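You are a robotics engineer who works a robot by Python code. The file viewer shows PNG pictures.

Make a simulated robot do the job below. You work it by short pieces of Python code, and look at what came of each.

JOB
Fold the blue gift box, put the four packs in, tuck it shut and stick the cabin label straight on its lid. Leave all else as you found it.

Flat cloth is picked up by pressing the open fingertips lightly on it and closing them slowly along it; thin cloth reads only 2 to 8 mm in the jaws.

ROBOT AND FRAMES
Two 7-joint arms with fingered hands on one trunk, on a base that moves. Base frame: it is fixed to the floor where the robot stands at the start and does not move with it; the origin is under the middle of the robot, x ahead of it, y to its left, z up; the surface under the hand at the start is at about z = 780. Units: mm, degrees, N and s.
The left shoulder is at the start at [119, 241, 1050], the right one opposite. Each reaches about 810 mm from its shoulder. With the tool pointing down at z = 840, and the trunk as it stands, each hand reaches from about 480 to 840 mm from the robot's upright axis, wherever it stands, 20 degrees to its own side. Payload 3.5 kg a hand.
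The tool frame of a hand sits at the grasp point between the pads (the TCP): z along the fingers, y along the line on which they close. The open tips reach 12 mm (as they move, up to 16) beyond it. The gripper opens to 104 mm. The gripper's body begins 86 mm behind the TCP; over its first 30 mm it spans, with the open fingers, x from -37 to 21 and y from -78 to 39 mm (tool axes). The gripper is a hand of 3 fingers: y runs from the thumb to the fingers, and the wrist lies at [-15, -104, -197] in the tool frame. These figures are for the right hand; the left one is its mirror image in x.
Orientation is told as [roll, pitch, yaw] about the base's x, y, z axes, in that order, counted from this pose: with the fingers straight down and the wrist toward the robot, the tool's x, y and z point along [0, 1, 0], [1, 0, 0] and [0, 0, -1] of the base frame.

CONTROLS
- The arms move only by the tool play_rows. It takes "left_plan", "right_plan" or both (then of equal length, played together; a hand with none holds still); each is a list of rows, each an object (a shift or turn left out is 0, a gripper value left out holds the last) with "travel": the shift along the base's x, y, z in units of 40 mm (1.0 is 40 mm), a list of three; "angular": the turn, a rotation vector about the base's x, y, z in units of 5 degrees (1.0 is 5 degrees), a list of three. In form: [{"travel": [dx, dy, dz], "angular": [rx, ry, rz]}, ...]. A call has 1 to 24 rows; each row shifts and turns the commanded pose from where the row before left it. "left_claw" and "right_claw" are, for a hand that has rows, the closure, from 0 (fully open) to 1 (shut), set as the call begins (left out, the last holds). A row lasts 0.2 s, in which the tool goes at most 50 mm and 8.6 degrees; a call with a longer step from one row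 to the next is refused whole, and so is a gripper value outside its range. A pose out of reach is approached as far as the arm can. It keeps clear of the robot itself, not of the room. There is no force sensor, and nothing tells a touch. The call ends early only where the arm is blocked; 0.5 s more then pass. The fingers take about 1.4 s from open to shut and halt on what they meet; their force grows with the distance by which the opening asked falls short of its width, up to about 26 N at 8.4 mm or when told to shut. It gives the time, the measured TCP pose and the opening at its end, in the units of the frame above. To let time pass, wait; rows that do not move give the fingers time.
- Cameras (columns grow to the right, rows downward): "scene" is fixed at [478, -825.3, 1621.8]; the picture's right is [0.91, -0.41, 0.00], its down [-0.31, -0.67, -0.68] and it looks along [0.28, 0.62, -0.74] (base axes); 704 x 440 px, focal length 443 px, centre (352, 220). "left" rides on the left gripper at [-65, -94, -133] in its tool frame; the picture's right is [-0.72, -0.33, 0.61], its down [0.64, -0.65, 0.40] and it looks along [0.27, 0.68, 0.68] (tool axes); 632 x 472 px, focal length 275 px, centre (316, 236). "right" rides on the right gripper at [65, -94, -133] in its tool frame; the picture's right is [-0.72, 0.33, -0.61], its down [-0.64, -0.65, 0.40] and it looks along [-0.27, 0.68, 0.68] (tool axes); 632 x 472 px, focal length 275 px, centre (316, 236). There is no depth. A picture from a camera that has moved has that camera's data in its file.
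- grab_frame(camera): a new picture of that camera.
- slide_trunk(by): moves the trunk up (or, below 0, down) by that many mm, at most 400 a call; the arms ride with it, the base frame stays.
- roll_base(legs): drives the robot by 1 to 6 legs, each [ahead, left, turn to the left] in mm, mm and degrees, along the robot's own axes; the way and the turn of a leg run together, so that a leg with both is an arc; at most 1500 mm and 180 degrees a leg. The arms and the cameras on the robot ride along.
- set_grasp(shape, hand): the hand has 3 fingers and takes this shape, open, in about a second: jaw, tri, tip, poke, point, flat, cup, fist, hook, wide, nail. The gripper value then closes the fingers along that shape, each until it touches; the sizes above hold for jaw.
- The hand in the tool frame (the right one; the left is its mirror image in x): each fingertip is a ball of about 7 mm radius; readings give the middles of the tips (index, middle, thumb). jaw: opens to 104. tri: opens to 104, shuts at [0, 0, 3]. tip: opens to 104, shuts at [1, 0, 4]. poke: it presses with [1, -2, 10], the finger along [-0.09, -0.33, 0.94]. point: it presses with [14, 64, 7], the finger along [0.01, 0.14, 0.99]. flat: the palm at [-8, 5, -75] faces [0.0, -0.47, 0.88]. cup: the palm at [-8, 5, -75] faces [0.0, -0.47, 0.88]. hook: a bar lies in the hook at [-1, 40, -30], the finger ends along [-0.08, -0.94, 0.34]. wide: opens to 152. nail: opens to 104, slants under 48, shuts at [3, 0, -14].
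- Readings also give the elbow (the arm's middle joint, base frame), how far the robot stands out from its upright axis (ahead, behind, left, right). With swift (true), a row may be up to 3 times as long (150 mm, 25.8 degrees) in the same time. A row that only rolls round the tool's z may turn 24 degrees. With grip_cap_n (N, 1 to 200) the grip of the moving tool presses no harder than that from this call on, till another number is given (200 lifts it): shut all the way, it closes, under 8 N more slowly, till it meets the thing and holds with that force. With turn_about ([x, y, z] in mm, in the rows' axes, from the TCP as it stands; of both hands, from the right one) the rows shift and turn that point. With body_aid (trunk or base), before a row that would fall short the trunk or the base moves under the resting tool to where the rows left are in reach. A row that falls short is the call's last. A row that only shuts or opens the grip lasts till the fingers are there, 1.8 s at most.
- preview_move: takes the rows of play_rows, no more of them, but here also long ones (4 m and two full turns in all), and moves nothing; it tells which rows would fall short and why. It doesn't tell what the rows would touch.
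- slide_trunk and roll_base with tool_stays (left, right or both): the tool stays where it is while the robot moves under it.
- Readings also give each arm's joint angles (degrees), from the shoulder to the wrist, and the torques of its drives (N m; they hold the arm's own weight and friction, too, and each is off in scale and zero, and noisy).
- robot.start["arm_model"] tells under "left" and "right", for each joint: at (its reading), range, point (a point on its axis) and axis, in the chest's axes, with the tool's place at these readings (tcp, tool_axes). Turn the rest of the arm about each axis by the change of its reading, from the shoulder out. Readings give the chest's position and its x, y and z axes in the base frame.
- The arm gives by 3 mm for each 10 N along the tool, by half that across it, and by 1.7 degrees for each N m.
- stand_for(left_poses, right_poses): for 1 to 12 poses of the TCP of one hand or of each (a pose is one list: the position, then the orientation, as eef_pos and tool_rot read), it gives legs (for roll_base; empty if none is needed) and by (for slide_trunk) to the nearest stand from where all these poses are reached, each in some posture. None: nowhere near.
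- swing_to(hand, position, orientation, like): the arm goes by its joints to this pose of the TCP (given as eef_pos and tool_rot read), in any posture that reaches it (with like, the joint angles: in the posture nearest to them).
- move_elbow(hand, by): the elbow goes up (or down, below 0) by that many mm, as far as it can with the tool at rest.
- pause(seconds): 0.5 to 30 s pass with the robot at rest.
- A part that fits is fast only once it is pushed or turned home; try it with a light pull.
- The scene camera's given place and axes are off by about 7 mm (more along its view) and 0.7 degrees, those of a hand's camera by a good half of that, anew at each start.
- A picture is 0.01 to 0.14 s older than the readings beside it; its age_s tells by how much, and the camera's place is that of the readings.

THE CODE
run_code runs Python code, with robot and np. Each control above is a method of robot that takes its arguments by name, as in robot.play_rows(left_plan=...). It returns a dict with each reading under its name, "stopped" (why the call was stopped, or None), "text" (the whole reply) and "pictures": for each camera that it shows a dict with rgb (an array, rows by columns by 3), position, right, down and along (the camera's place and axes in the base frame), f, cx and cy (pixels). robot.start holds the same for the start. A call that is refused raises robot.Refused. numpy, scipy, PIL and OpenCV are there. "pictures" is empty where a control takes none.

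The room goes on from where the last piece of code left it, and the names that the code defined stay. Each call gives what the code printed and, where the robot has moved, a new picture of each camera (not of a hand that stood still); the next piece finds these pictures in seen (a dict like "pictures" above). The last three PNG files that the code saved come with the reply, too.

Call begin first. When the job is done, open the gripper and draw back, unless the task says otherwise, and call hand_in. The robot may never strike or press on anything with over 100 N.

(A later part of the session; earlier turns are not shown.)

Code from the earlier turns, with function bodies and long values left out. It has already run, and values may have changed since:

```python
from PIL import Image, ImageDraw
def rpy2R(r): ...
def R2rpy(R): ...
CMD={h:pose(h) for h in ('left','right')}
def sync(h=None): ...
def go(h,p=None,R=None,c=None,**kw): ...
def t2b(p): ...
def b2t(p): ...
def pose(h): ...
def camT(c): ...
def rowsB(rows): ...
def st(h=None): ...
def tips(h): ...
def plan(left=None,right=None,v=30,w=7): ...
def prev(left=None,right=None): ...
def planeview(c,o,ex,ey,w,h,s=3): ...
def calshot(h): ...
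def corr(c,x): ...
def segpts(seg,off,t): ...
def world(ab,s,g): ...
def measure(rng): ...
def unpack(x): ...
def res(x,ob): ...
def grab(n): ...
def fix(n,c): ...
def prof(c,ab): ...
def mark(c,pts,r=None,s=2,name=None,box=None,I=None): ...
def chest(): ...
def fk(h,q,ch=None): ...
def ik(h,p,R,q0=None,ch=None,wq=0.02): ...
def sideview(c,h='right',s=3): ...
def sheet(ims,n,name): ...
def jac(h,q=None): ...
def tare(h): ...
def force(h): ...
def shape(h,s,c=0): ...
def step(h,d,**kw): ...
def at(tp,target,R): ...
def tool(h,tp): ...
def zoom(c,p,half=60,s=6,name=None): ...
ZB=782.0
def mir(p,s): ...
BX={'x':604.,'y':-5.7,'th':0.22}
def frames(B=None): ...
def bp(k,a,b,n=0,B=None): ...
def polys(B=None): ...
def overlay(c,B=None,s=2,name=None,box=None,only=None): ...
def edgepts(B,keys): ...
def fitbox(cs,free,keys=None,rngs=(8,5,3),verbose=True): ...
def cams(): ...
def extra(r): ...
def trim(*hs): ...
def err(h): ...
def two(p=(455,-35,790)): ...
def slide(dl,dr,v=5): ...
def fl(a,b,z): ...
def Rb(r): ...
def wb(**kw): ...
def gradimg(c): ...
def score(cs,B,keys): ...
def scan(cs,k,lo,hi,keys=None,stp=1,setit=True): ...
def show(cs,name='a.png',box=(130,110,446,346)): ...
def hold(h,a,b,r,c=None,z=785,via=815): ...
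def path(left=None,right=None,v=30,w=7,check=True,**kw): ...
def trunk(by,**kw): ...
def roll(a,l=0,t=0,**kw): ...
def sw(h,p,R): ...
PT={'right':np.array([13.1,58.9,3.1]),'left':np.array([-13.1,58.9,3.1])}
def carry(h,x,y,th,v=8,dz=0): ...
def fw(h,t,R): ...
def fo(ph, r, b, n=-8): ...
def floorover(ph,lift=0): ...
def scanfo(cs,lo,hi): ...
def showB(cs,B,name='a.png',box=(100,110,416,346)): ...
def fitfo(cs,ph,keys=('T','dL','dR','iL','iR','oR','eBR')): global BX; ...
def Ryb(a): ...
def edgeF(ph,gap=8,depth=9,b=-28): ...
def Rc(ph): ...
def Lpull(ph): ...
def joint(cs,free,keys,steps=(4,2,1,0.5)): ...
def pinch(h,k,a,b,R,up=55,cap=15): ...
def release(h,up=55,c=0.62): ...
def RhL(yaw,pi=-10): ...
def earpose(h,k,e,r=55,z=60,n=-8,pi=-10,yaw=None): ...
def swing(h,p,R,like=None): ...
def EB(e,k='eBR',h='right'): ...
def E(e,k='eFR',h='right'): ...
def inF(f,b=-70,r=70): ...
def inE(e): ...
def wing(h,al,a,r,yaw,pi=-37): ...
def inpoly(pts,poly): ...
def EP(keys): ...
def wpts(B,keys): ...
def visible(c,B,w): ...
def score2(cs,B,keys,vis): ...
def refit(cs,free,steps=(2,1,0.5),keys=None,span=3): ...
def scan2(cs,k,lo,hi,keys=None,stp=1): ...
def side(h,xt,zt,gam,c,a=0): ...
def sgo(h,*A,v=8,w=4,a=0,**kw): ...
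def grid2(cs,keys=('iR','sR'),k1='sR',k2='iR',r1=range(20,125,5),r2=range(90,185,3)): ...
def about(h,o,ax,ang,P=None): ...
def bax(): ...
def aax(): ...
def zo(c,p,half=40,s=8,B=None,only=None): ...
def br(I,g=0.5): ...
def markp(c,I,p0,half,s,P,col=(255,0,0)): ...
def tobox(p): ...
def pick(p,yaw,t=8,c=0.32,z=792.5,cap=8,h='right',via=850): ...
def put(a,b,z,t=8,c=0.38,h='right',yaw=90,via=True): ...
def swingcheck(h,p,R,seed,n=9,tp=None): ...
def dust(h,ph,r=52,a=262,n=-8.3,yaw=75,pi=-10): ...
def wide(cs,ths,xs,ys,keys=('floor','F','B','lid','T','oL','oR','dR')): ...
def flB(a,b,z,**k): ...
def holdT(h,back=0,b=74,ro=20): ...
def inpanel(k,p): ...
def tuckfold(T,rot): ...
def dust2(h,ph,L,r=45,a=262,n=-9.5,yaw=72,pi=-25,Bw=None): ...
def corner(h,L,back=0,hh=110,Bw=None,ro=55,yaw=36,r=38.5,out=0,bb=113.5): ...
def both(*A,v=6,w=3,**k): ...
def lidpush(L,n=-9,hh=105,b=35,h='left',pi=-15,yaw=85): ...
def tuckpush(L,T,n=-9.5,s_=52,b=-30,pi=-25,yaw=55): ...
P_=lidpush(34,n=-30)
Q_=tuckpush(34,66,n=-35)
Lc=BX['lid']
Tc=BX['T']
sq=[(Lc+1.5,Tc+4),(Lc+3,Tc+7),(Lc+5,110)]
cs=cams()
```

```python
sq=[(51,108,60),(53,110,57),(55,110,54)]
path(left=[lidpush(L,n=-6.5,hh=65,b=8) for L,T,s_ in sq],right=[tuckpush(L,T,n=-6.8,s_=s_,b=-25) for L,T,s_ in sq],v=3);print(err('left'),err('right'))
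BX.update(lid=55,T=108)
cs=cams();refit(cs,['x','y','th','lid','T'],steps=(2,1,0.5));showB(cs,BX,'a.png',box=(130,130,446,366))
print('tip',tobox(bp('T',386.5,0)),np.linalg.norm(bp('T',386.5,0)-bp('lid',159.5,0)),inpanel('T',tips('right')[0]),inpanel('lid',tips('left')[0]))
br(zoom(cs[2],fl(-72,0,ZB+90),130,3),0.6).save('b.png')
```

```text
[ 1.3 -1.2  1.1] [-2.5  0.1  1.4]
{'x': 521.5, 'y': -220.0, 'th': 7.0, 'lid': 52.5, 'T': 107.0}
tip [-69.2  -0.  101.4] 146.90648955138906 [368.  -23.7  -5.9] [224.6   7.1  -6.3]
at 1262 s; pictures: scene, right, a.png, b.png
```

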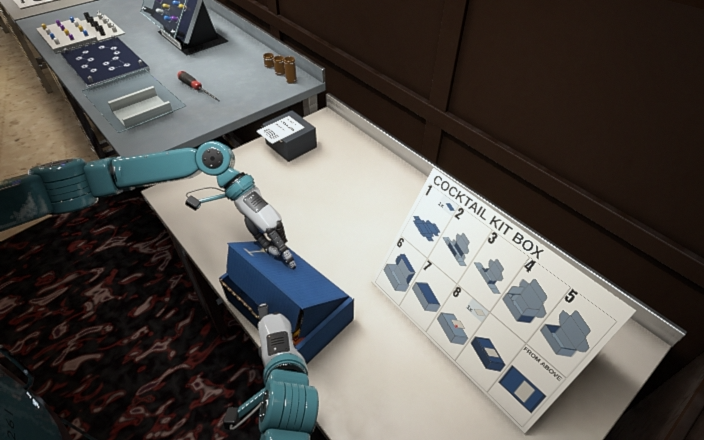

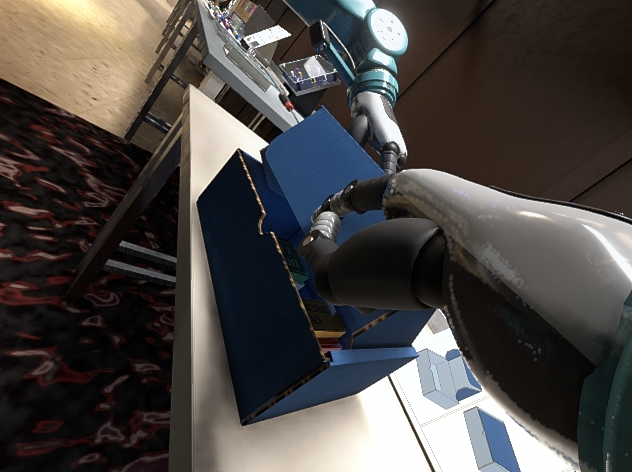

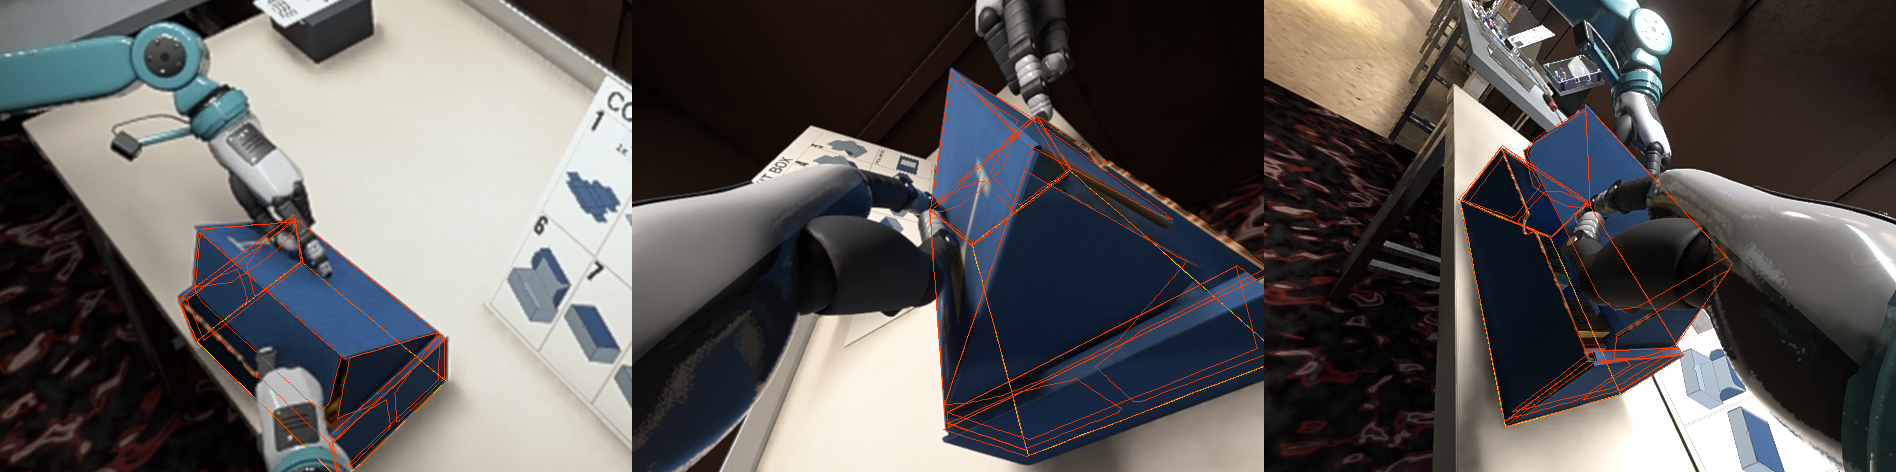

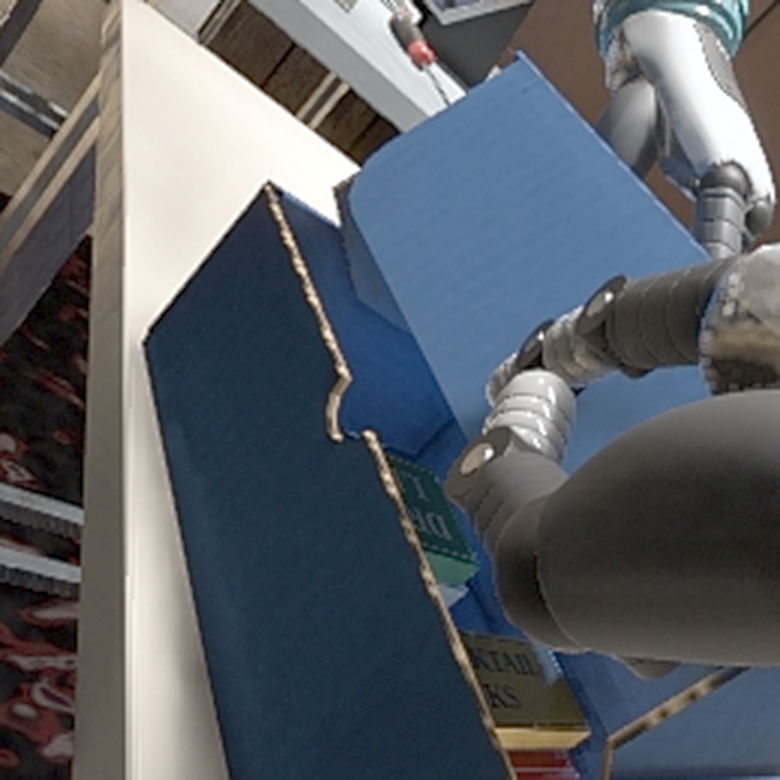

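```python
sq=[(55,108.5,54),(58,108.5,51),(61,108.5,49),(63.5,108.5,47)]
path(left=[lidpush(L+2,n=-6.3,hh=66,b=8) for L,T,s_ in sq],right=[tuckpush(L,T,n=-6.3,s_=s_,b=-25) for L,T,s_ in sq],v=2.5);print(err('left'),err('right'))
BX.update(lid=63,T=107)
cs=cams();refit(cs,['x','y','th','lid','T'],steps=(2,1,0.5));showB(cs,BX,'a.png',box=(130,130,446,366))
print('tip',tobox(bp('T',386.5,0)),np.linalg.norm(bp('T',386.5,0)-bp('lid',159.5,0)),inpanel('T',tips('right')[0]),inpanel('lid',tips('left')[0]),tobox(tips('right')))
br(zoom(cs[2],fl(-72,0,ZB+90),130,3),0.6).save('b.png')
```

```text
[ 1.5 -1.8  3.3] [-2.   0.6  0.7]
{'x': 521.5, 'y': -219.0, 'th': 7.8, 'lid': 61.0, 'T': 109.0}
tip [-67.7   0.   79.2] 144.2645900449641 [361.3 -24.3 -10.6] [226.9   4.4  -5.3] [[ -73.7  -24.3  105.8]
 [-105.1 -108.9  127.6]
 [ -98.7  -54.1  116.6]]
at 1264 s; pictures: scene, right, left, a.png, b.png
```

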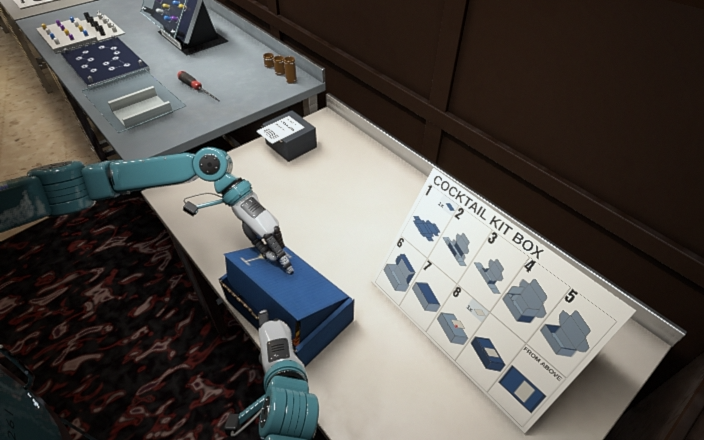

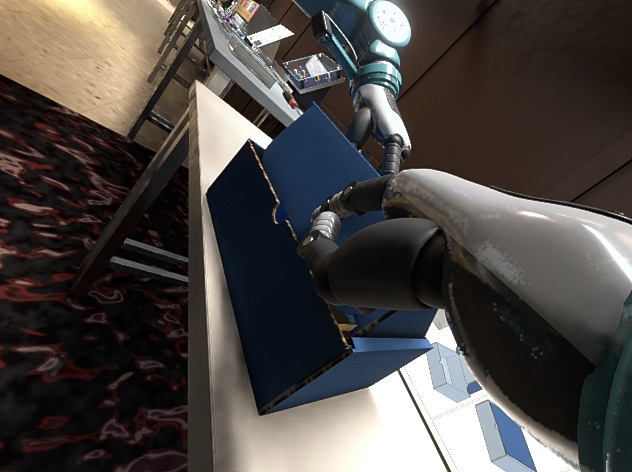

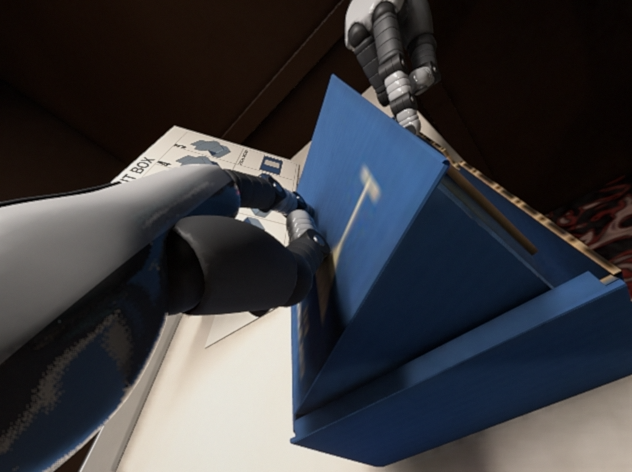

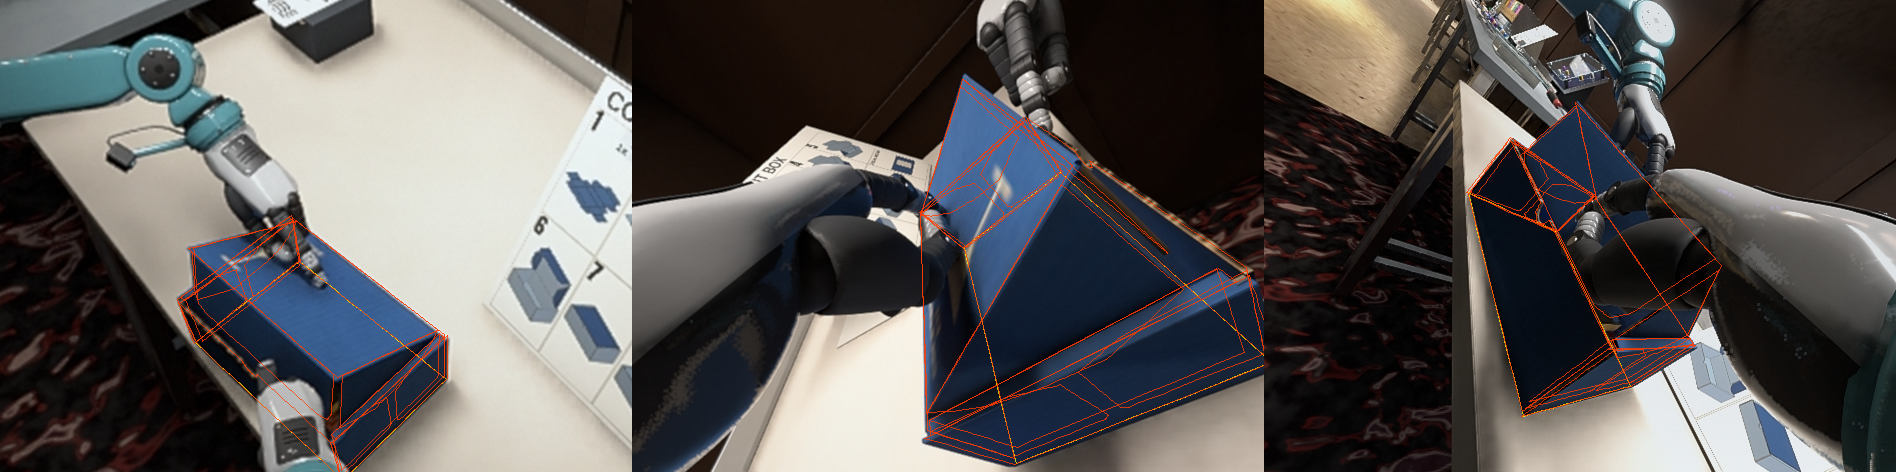

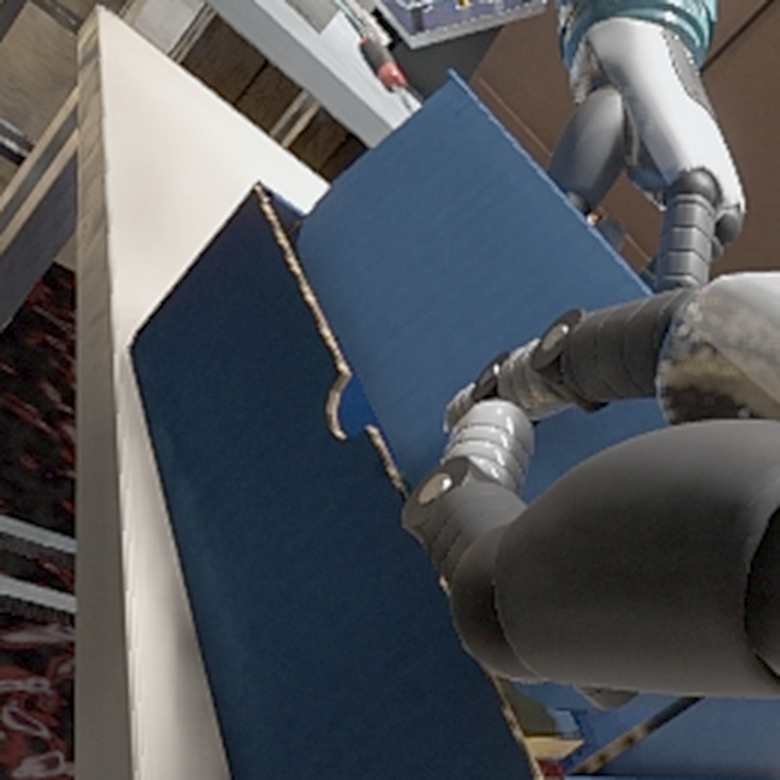

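```python
pR=CMD['right'][0]
path(left=[lidpush(L+3,n=-6,hh=hh,b=6) for L,hh in ((64,68),(67,70),(70,72))],right=[(pR+[0,0,-2],None),(pR+[-0.5,0,-4],None),(pR+[-1,0,-5],None)],v=2.5);print(err('left'),err('right'))
BX.update(lid=69,T=105)
cs=cams();refit(cs,['x','y','th','lid','T'],steps=(2,1,0.5));showB(cs,BX,'a.png',box=(130,130,446,366))
print('tip',tobox(bp('T',386.5,0)),inpanel('T',tips('right')[0]),inpanel('lid',tips('left')[0]),tobox(tips('right')))
br(zoom(cs[2],fl(-72,0,ZB+90),130,3),0.6).save('b.png')
```

```text
[ 1.9 -0.7  3.4] [-1.3  1.  -0.1]
{'x': 518.5, 'y': -220.0, 'th': 8.2, 'lid': 68.0, 'T': 109.5}
tip [-65.5   0.   61.6] [348.5 -22.6  -7.4] [228.1   5.4  -6.3] [[ -71.2  -22.6   99.9]
 [-103.  -107.1  121.9]
 [ -96.3  -52.3  110.7]]
at 1265 s; pictures: scene, right, left, a.png, b.png
```

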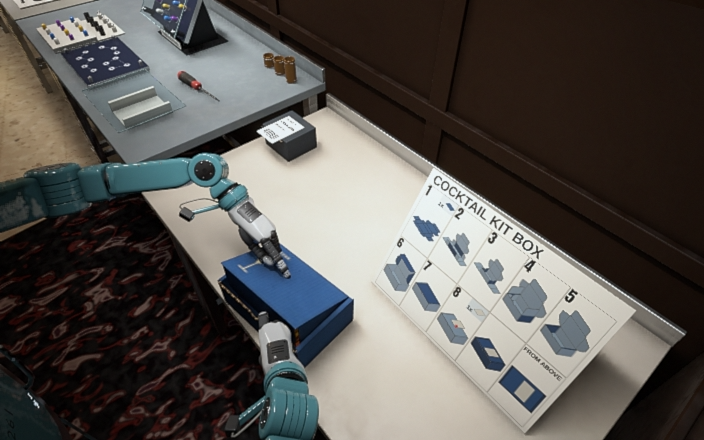

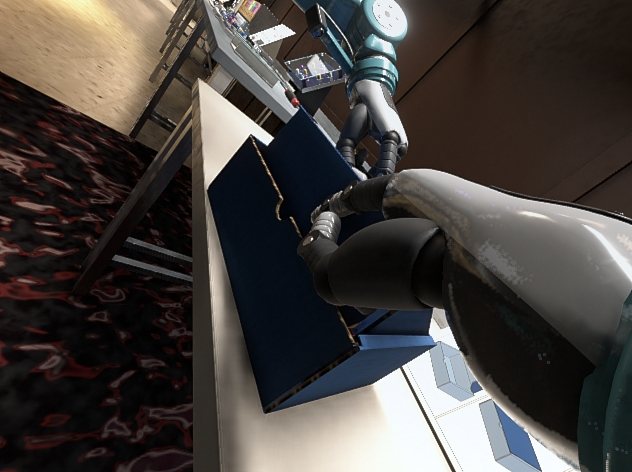

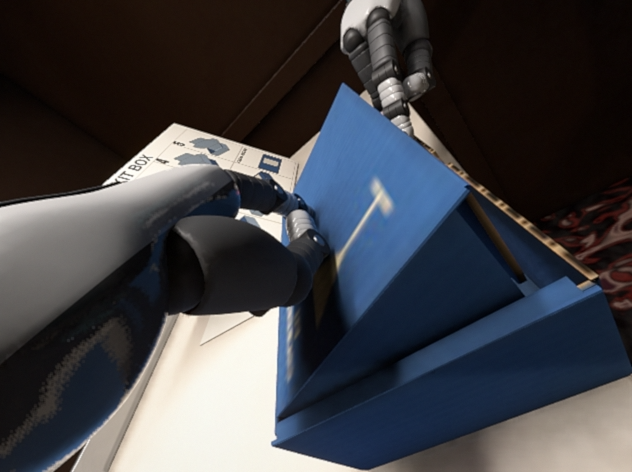

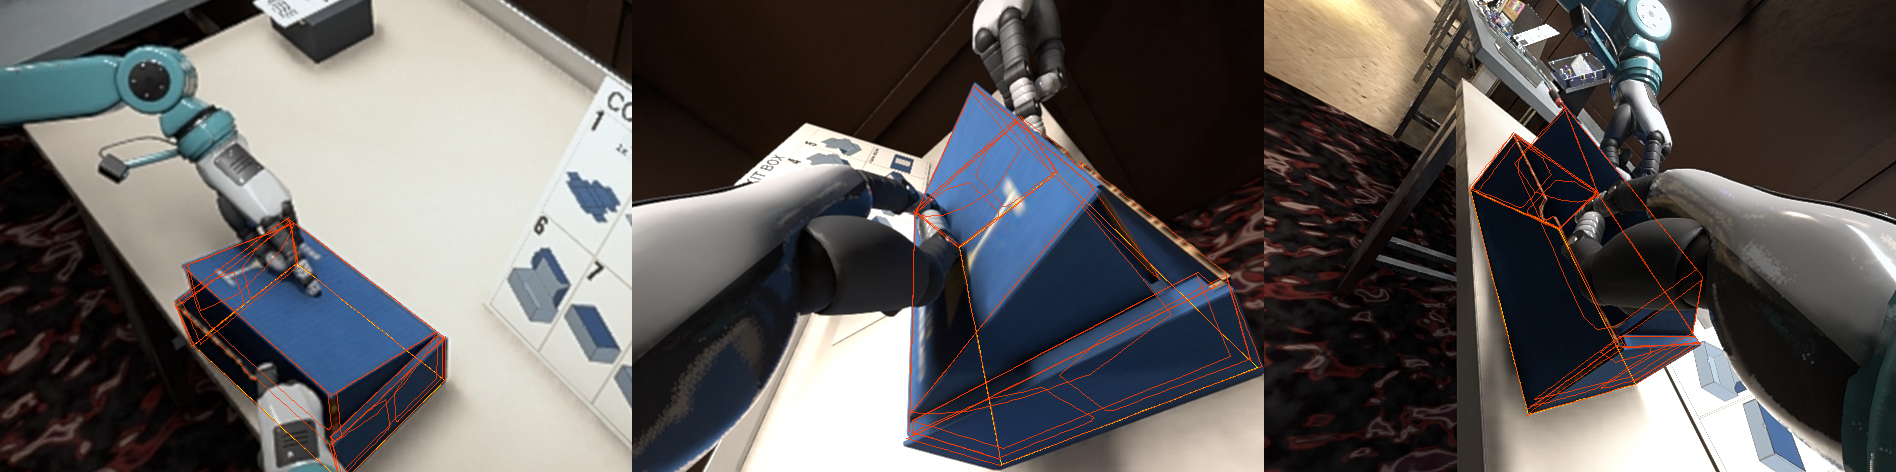

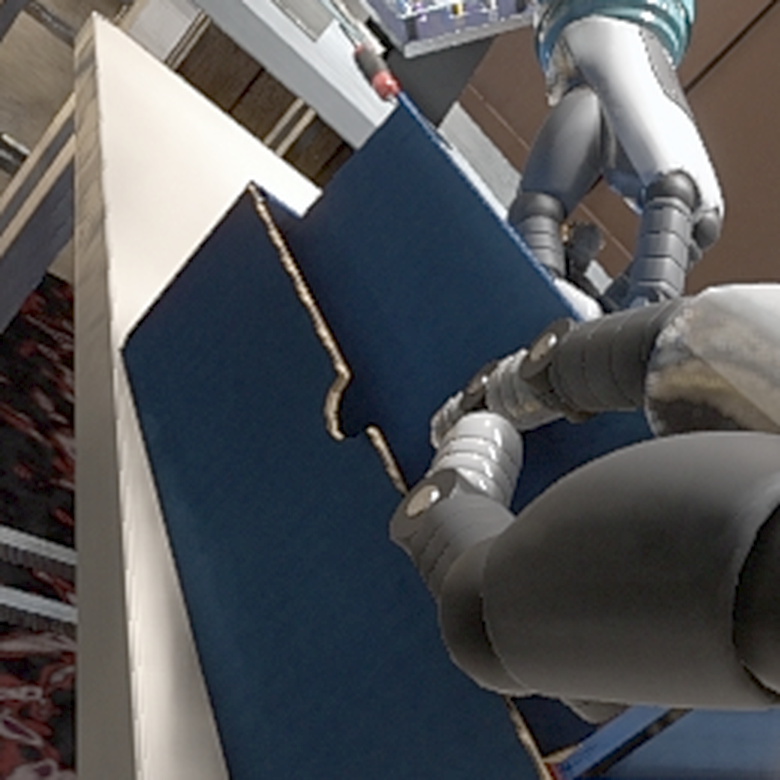

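```python
step('right',[-14,-2,2],v=3);step('right',[-20,-50,35],v=12)
for L,hh in ((70,90),(73,112),(78,120),(83,122),(87,122),(90,122)):
    go('left',*lidpush(L,n=-6,hh=hh,b=0),v=4);print(L,err('left'),tobox(tips('left')[0]))
    if err('left')[2]>7:break
BX.update(lid=L-1,T=92)
cs=cams();refit(cs,['x','y','th','lid'],steps=(2,1,0.5),keys=['floor','F','B','lid','oL','oR']);showB(cs,BX,'a.png',box=(130,130,446,366))
```

```text
70 [-0.6 -2.3 -0.1] [ -7.7  -2.9 121. ]
73 [-0.5 -1.5 -0.3] [-28.7  -3.1 122.8]
78 [-0.8 -0.6  0.1] [-40.7  -0.4 113.6]
83 [-0.3 -2.  -0. ] [-45.2  -1.8 105. ]
87 [-0.6 -1.5  0.7] [-46.2  -2.6  97.7]
90 [-0.3 -2.3  1.2] [-46.4  -3.4  91.7]
{'x': 500.0, 'y': -224.5, 'th': 8.6, 'lid': 90.0}
at 1276 s; pictures: scene, right, left, a.png
```

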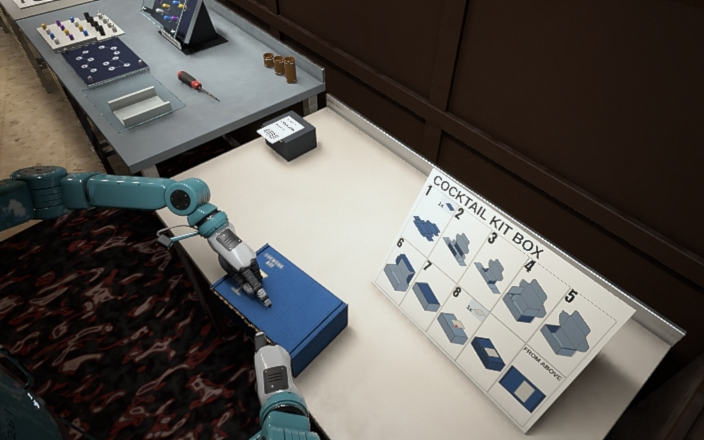

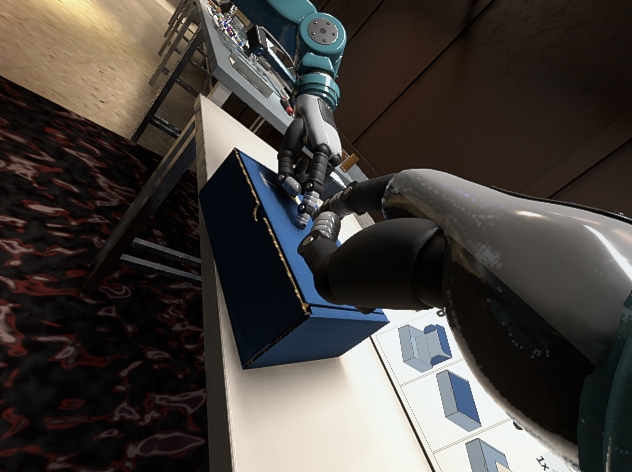

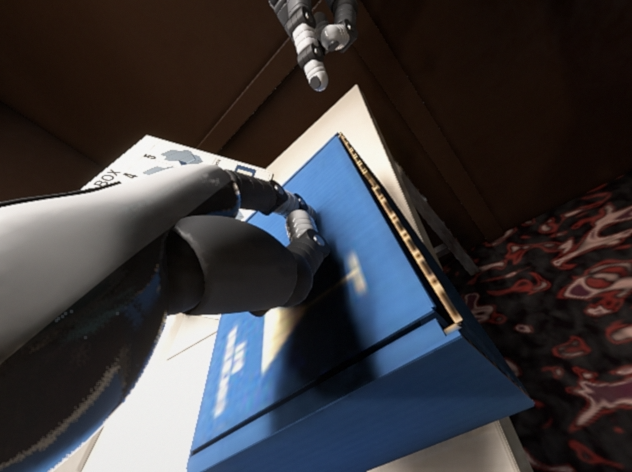

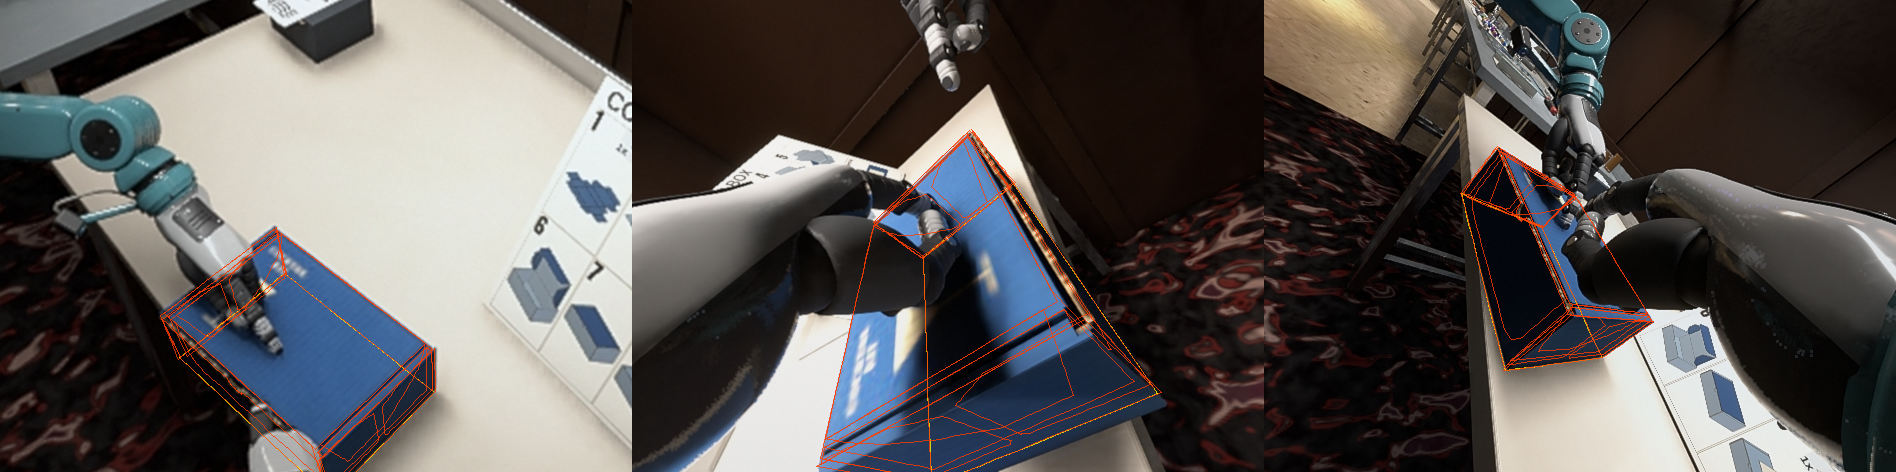

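```python
import inspect
print(BX)
st()
```

```text
{'x': 500.0, 'y': -224.5, 'th': 8.599999999999998, 'F': 87.5, 'B': 90, 'lid': 90.0, 'T': 92, 'eFL': 90, 'eBL': 90, 'oL': 90, 'sL': 90, 'iL': 90, 'dL': 89.0, 'eFR': 90, 'eBR': 90, 'oR': 90.5, 'sR': 90, 'iR': 90, 'dR': 89.0}
left pos [ 472.6 -167.1  857.1] rpy [  0.1 -15.3 -76.8] err [-0.3 -2.3  1.2] 0.3 open 0.1 q [67.1, 34.6, -67.1, 87.0, 96.3, -48.2, -43.0] elb [ 240.  170. 1026.]
right pos [ 404.6 -360.8  893. ] rpy [ -0.1 -25.   62. ] err [-0.7  0.9  0.3] 0.1 open 95.9 q [33.4, 54.8, -34.7, 118.6, 82.9, -41.5, -27.0] elb [ 117. -702.  997.]
at 1276 s; pictures: none, as the robot has not moved
```

```python
cs=cams()
showB(cs,BX,'a.png',box=(130,130,446,366))
sheet([zoom(cs[0],flB(0,0,ZB+60),half=90,s=5)],1,'b.png')
Image.fromarray(cs[2]['rgb']).resize((1264,944),Image.LANCZOS).save('c.png')
print(tobox(tips('left')) if True else '')
```

```text
[[-27.5  -1.3  91.7]
 [-10.1  82.5 128.4]
 [-33.4  36.8 110.4]]
at 1276 s; pictures: a.png, b.png, c.png
```

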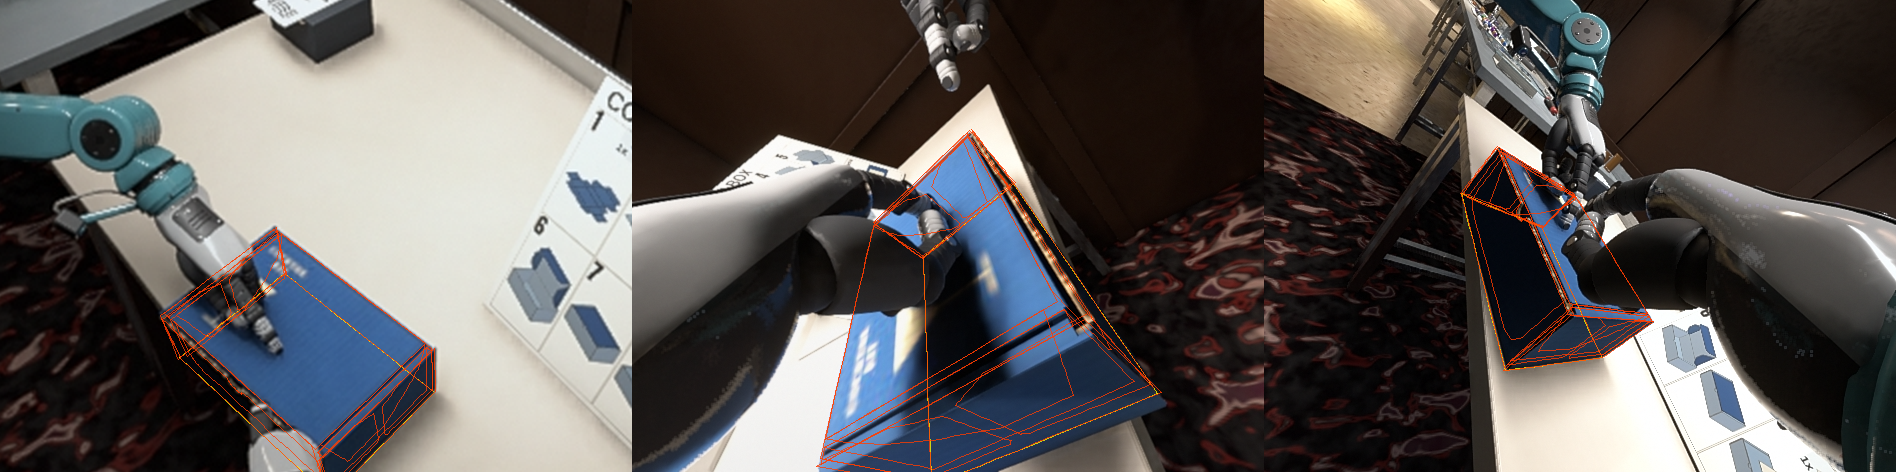

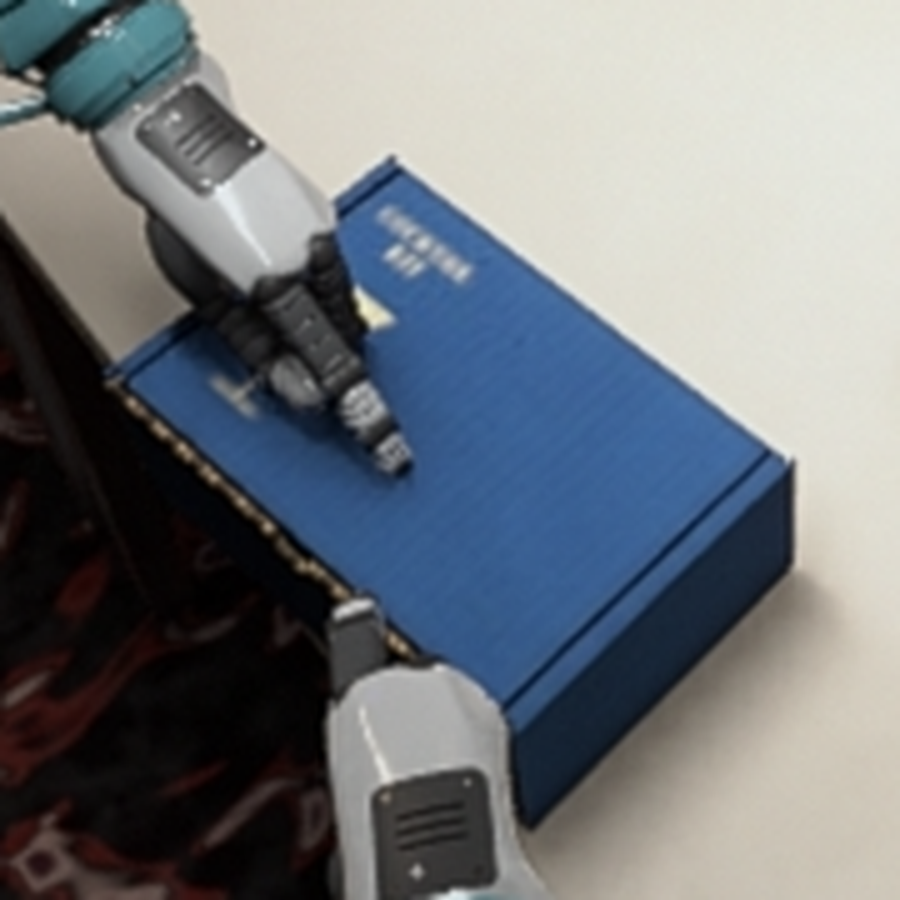

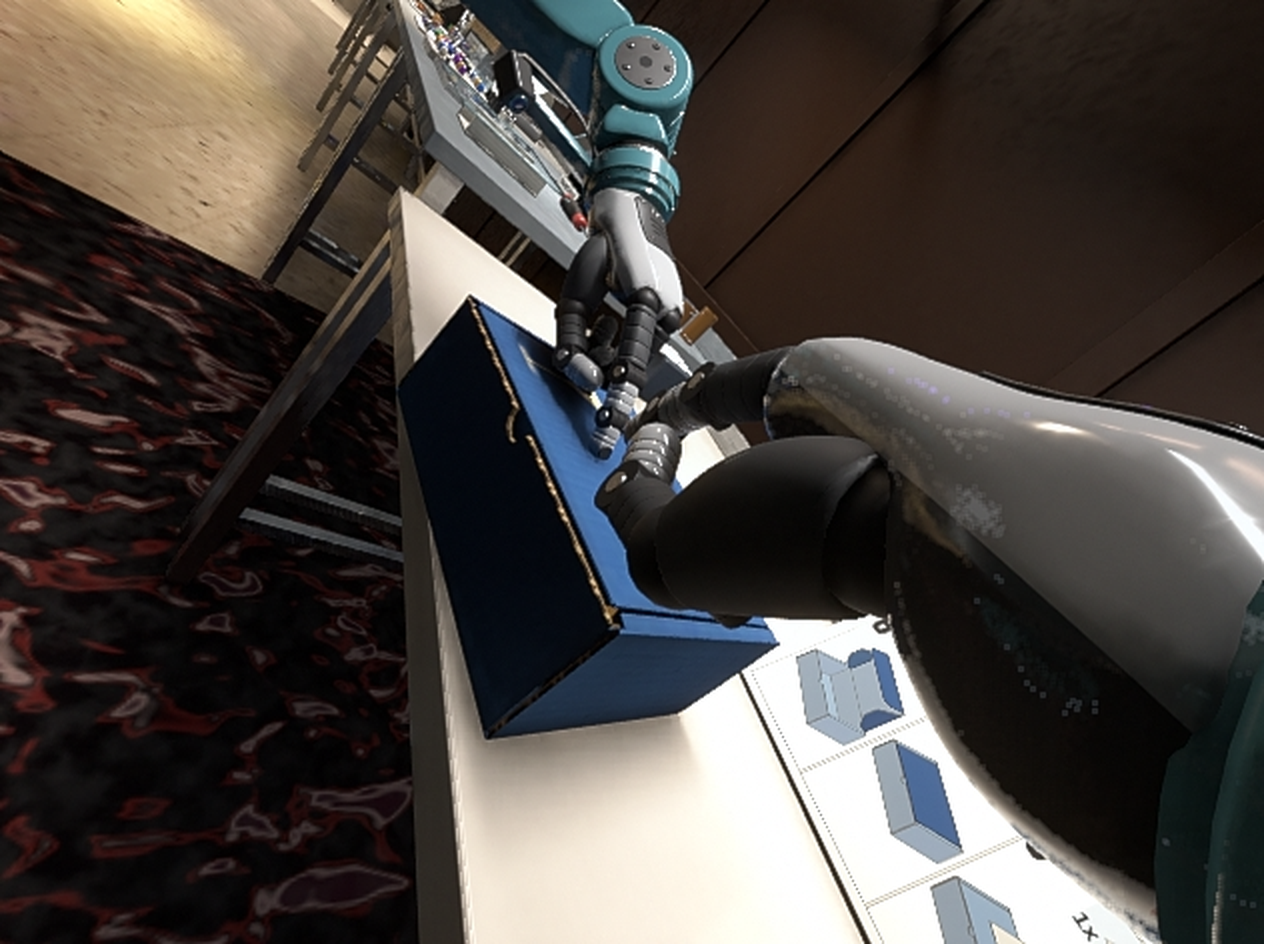

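```python
for i in range(3):
    p,R=CMD['left']
    go('left',p+[0,0,-1.5],R,v=5)
    print(err('left'),tobox(tips('left'))[0])
    if err('left')[2]>3.5: break
cs=cams()
sheet([zoom(cs[0],flB(0,0,ZB+60),half=90,s=4),zoom(cs[2],flB(-70,0,ZB+70),half=90,s=4)],2,'b.png')
```

```text
[-0.3 -1.8 -0. ] [-27.4  -0.9  89. ]
[-1.5 -1.7 -0. ] [-29.2   0.8  88.2]
[-1. -3.  1.] [-28.5  -0.6  86.9]
at 1279 s; pictures: scene, left, b.png
```

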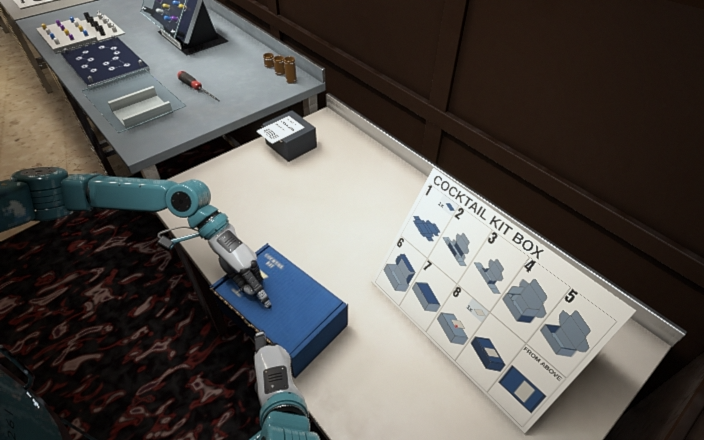

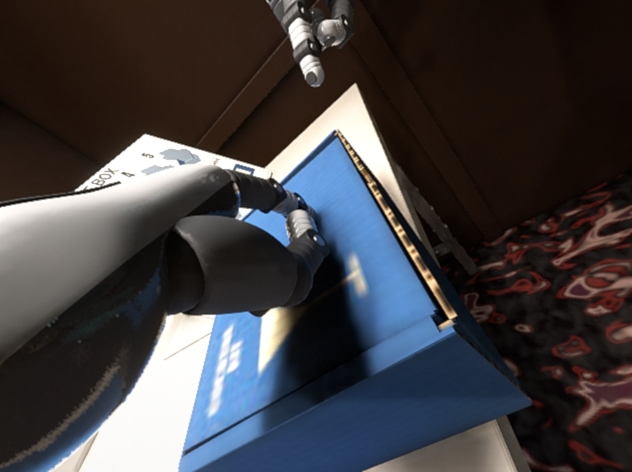

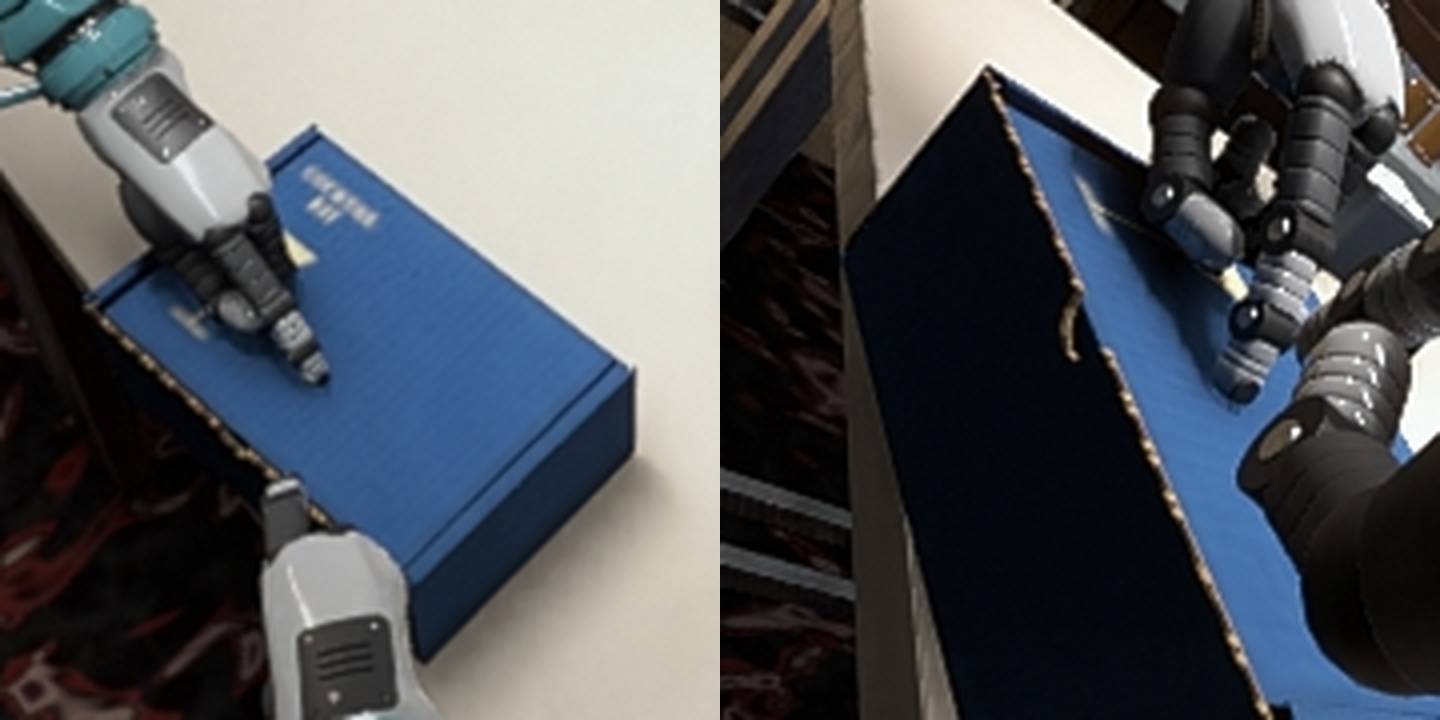

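```python
p,R=CMD['left']
go('left',p+[0,0,14],R,v=5)
go('left',p+[0,0,50],R,v=20)
robot.pause(seconds=2)
cs=cams()
sheet([zoom(cs[0],flB(0,0,ZB+60),half=90,s=4),zoom(cs[2],flB(-70,0,ZB+70),half=90,s=4)],2,'b.png')
```

```text
at 1282 s; pictures: scene, left, b.png
```

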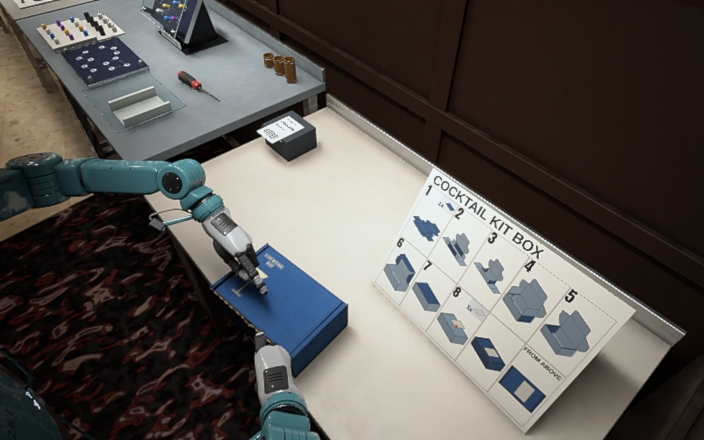

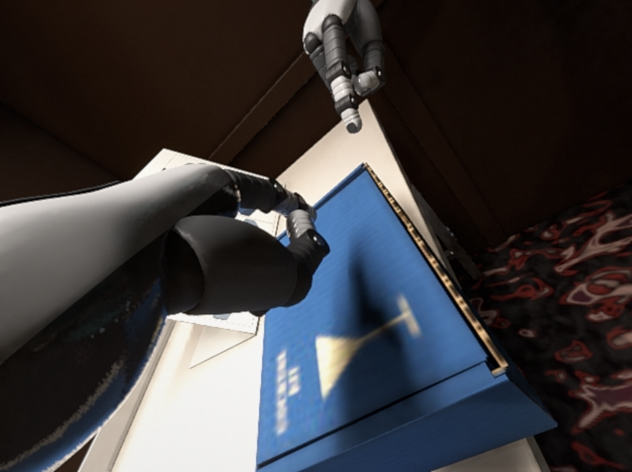

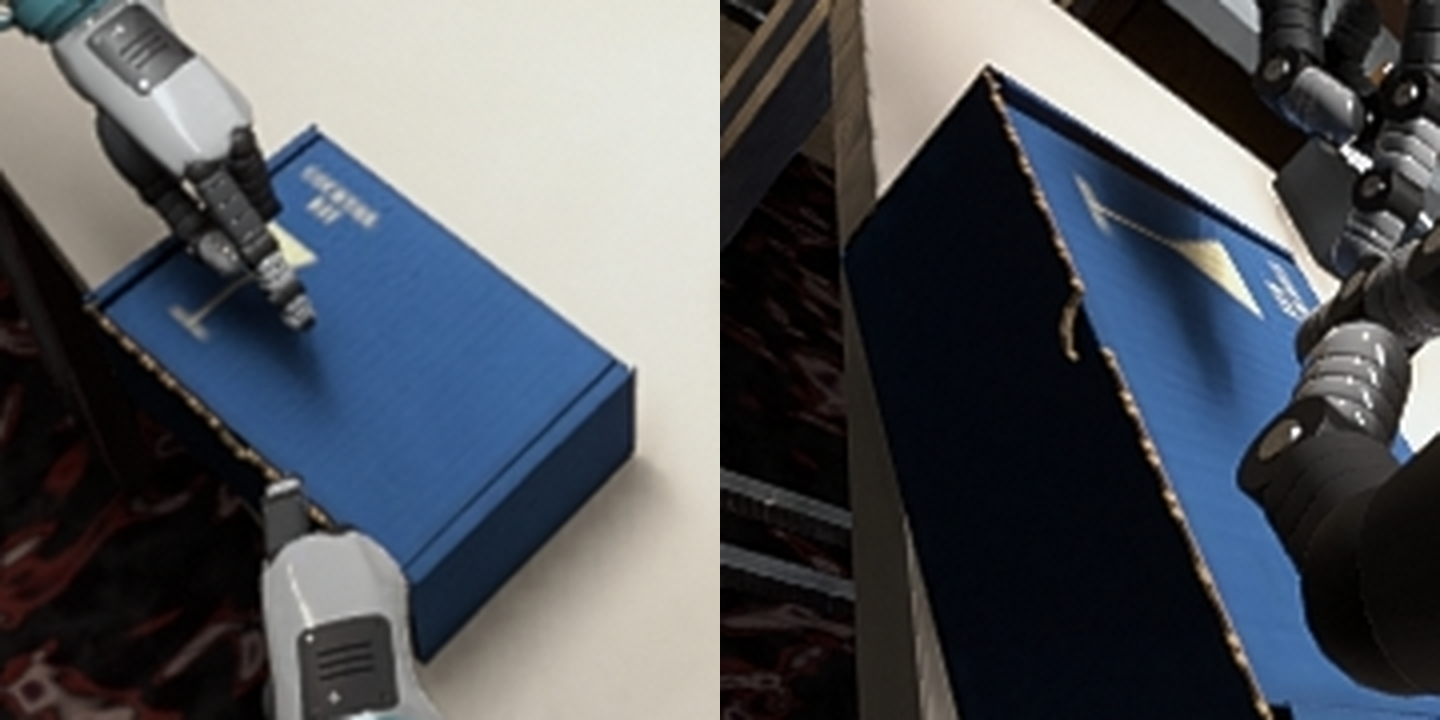

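```python
K=['floor','F','B','lid','oL','oR']
refit(cs,['x','y','th'],keys=K)
refit(cs,['lid'],steps=(0.5,),keys=K)
showB(cs,BX,'a.png',box=(130,130,446,366))
print(robot.start['arm_model']['left'])
```

```text
{'x': 500.5, 'y': -223.5, 'th': 8.2}
{'lid': 91.5}
{'at': [105.36, 50.67, -42.06, 119.34, 76.83, -115.17, 55.86], 'range': [[-66.0, 170.0], [-23.0, 147.0], [-147.0, 147.0], [2.0, 144.0], [-164.0, 164.0], [-115.0, 115.0], [-172.0, 172.0]], 'point': [[20.0, 173.5, 0.0], [20.0, 240.5, 0.0], [75.3, 310.5, 15.2], [213.0, 461.6, 75.2], [229.5, 408.3, 150.3], [222.7, 266.4, 275.5], [266.7, 266.4, 242.5]], 'axis': [[0.0, -1.0, 0.0], [-0.2649, 0.0, 0.9643], [-0.6112, -0.7735, -0.1679], [0.7312, -0.4706, -0.4938], [0.0354, 0.7491, -0.6615], [-0.4966, -0.5612, -0.6622], [-0.8, 0.0, 0.6]], 'slides': [False, False, False, False, False, False, False], 'tcp': [377.9, 251.3, 115.1], 'tool_axes': [[0.0, 1.0, 0.0], [0.9606, 0.0, 0.2778], [0.2778, 0.0, -0.9606]]}
at 1282 s; pictures: a.png
```

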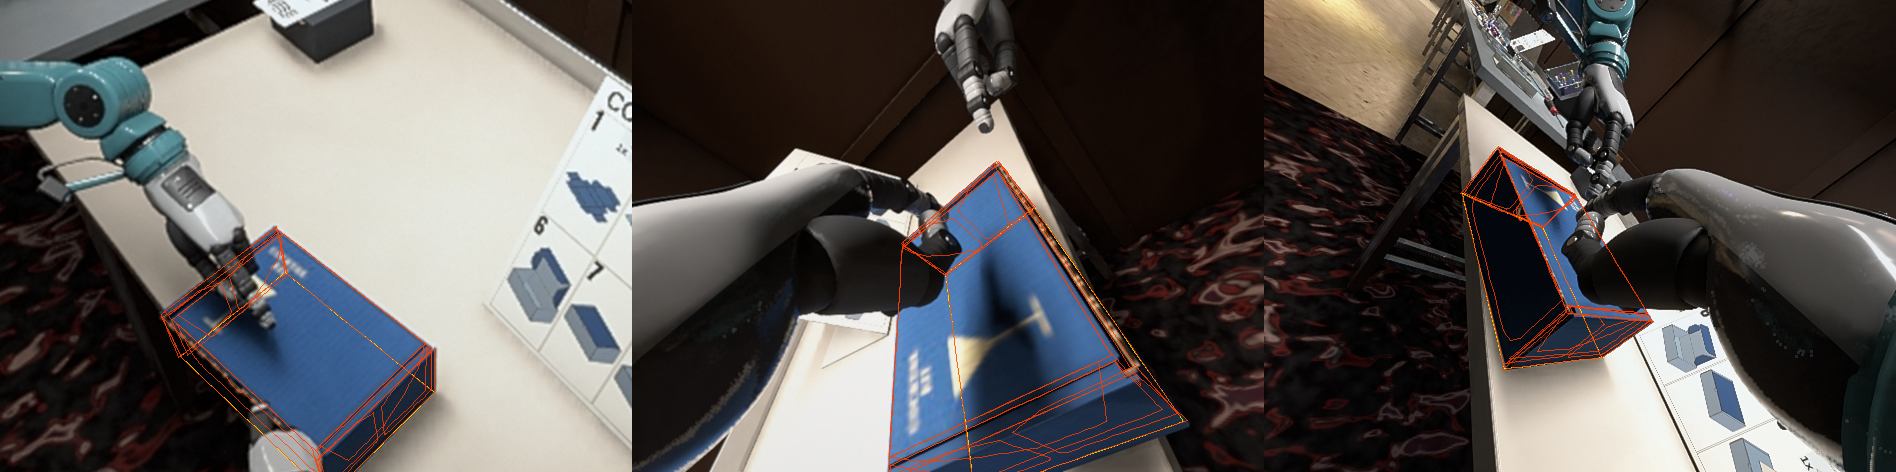

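```python
RL=rpy2R([0,-5,-60]);RR=rpy2R([0,-5,60])
def two(a,z,**k): return at(PT['left'],flB(a,88,z,**k),RL),at(PT['right'],flB(a,-88,z,**k),RR)
l1,r1=two(-105,ZB+140);l2,r2=two(-105,ZB+55)
for h,P in(('left',l1),('left',l2),('right',r1),('right',r2)): print(sw(h,*P))
path(left=[l1,l2],right=[r1,r2],v=20)
st()
print(tobox(tips('left')),tobox(tips('right')))
```

```text
(307, array([ 317.,   21., 1105.]))
(332, array([ 317.,   21., 1020.]))
(329, array([ 342., -498., 1105.]))
(352, array([ 342., -498., 1020.]))
left pos [364.4 -93.1 831.7] rpy [ -0.1  -5.1 -60.1] err [-0.4 -2.  -0.9] 0.2 open 0.0 q [62.6, 56.5, -75.3, 121.6, 61.9, -44.1, 3.9] elb [ 169.  256. 1048.]
right pos [ 389.3 -385.   832.5] rpy [-0.2 -5.  60.1] err [-0.6  0.9 -0.1] 0.2 open 95.9 q [40.0, 52.4, -43.9, 117.0, 67.4, -57.0, -13.6] elb [ 141. -691.  991.]
[[-106.3   85.8   55.3]
 [-110.7  162.6  105.8]
 [-121.   115.7   80.5]] [[-105.1  -85.4   55.7]
 [-133.6 -159.9  106.5]
 [-128.8 -110.8   79.6]]
at 1285 s; pictures: scene, right, left
```

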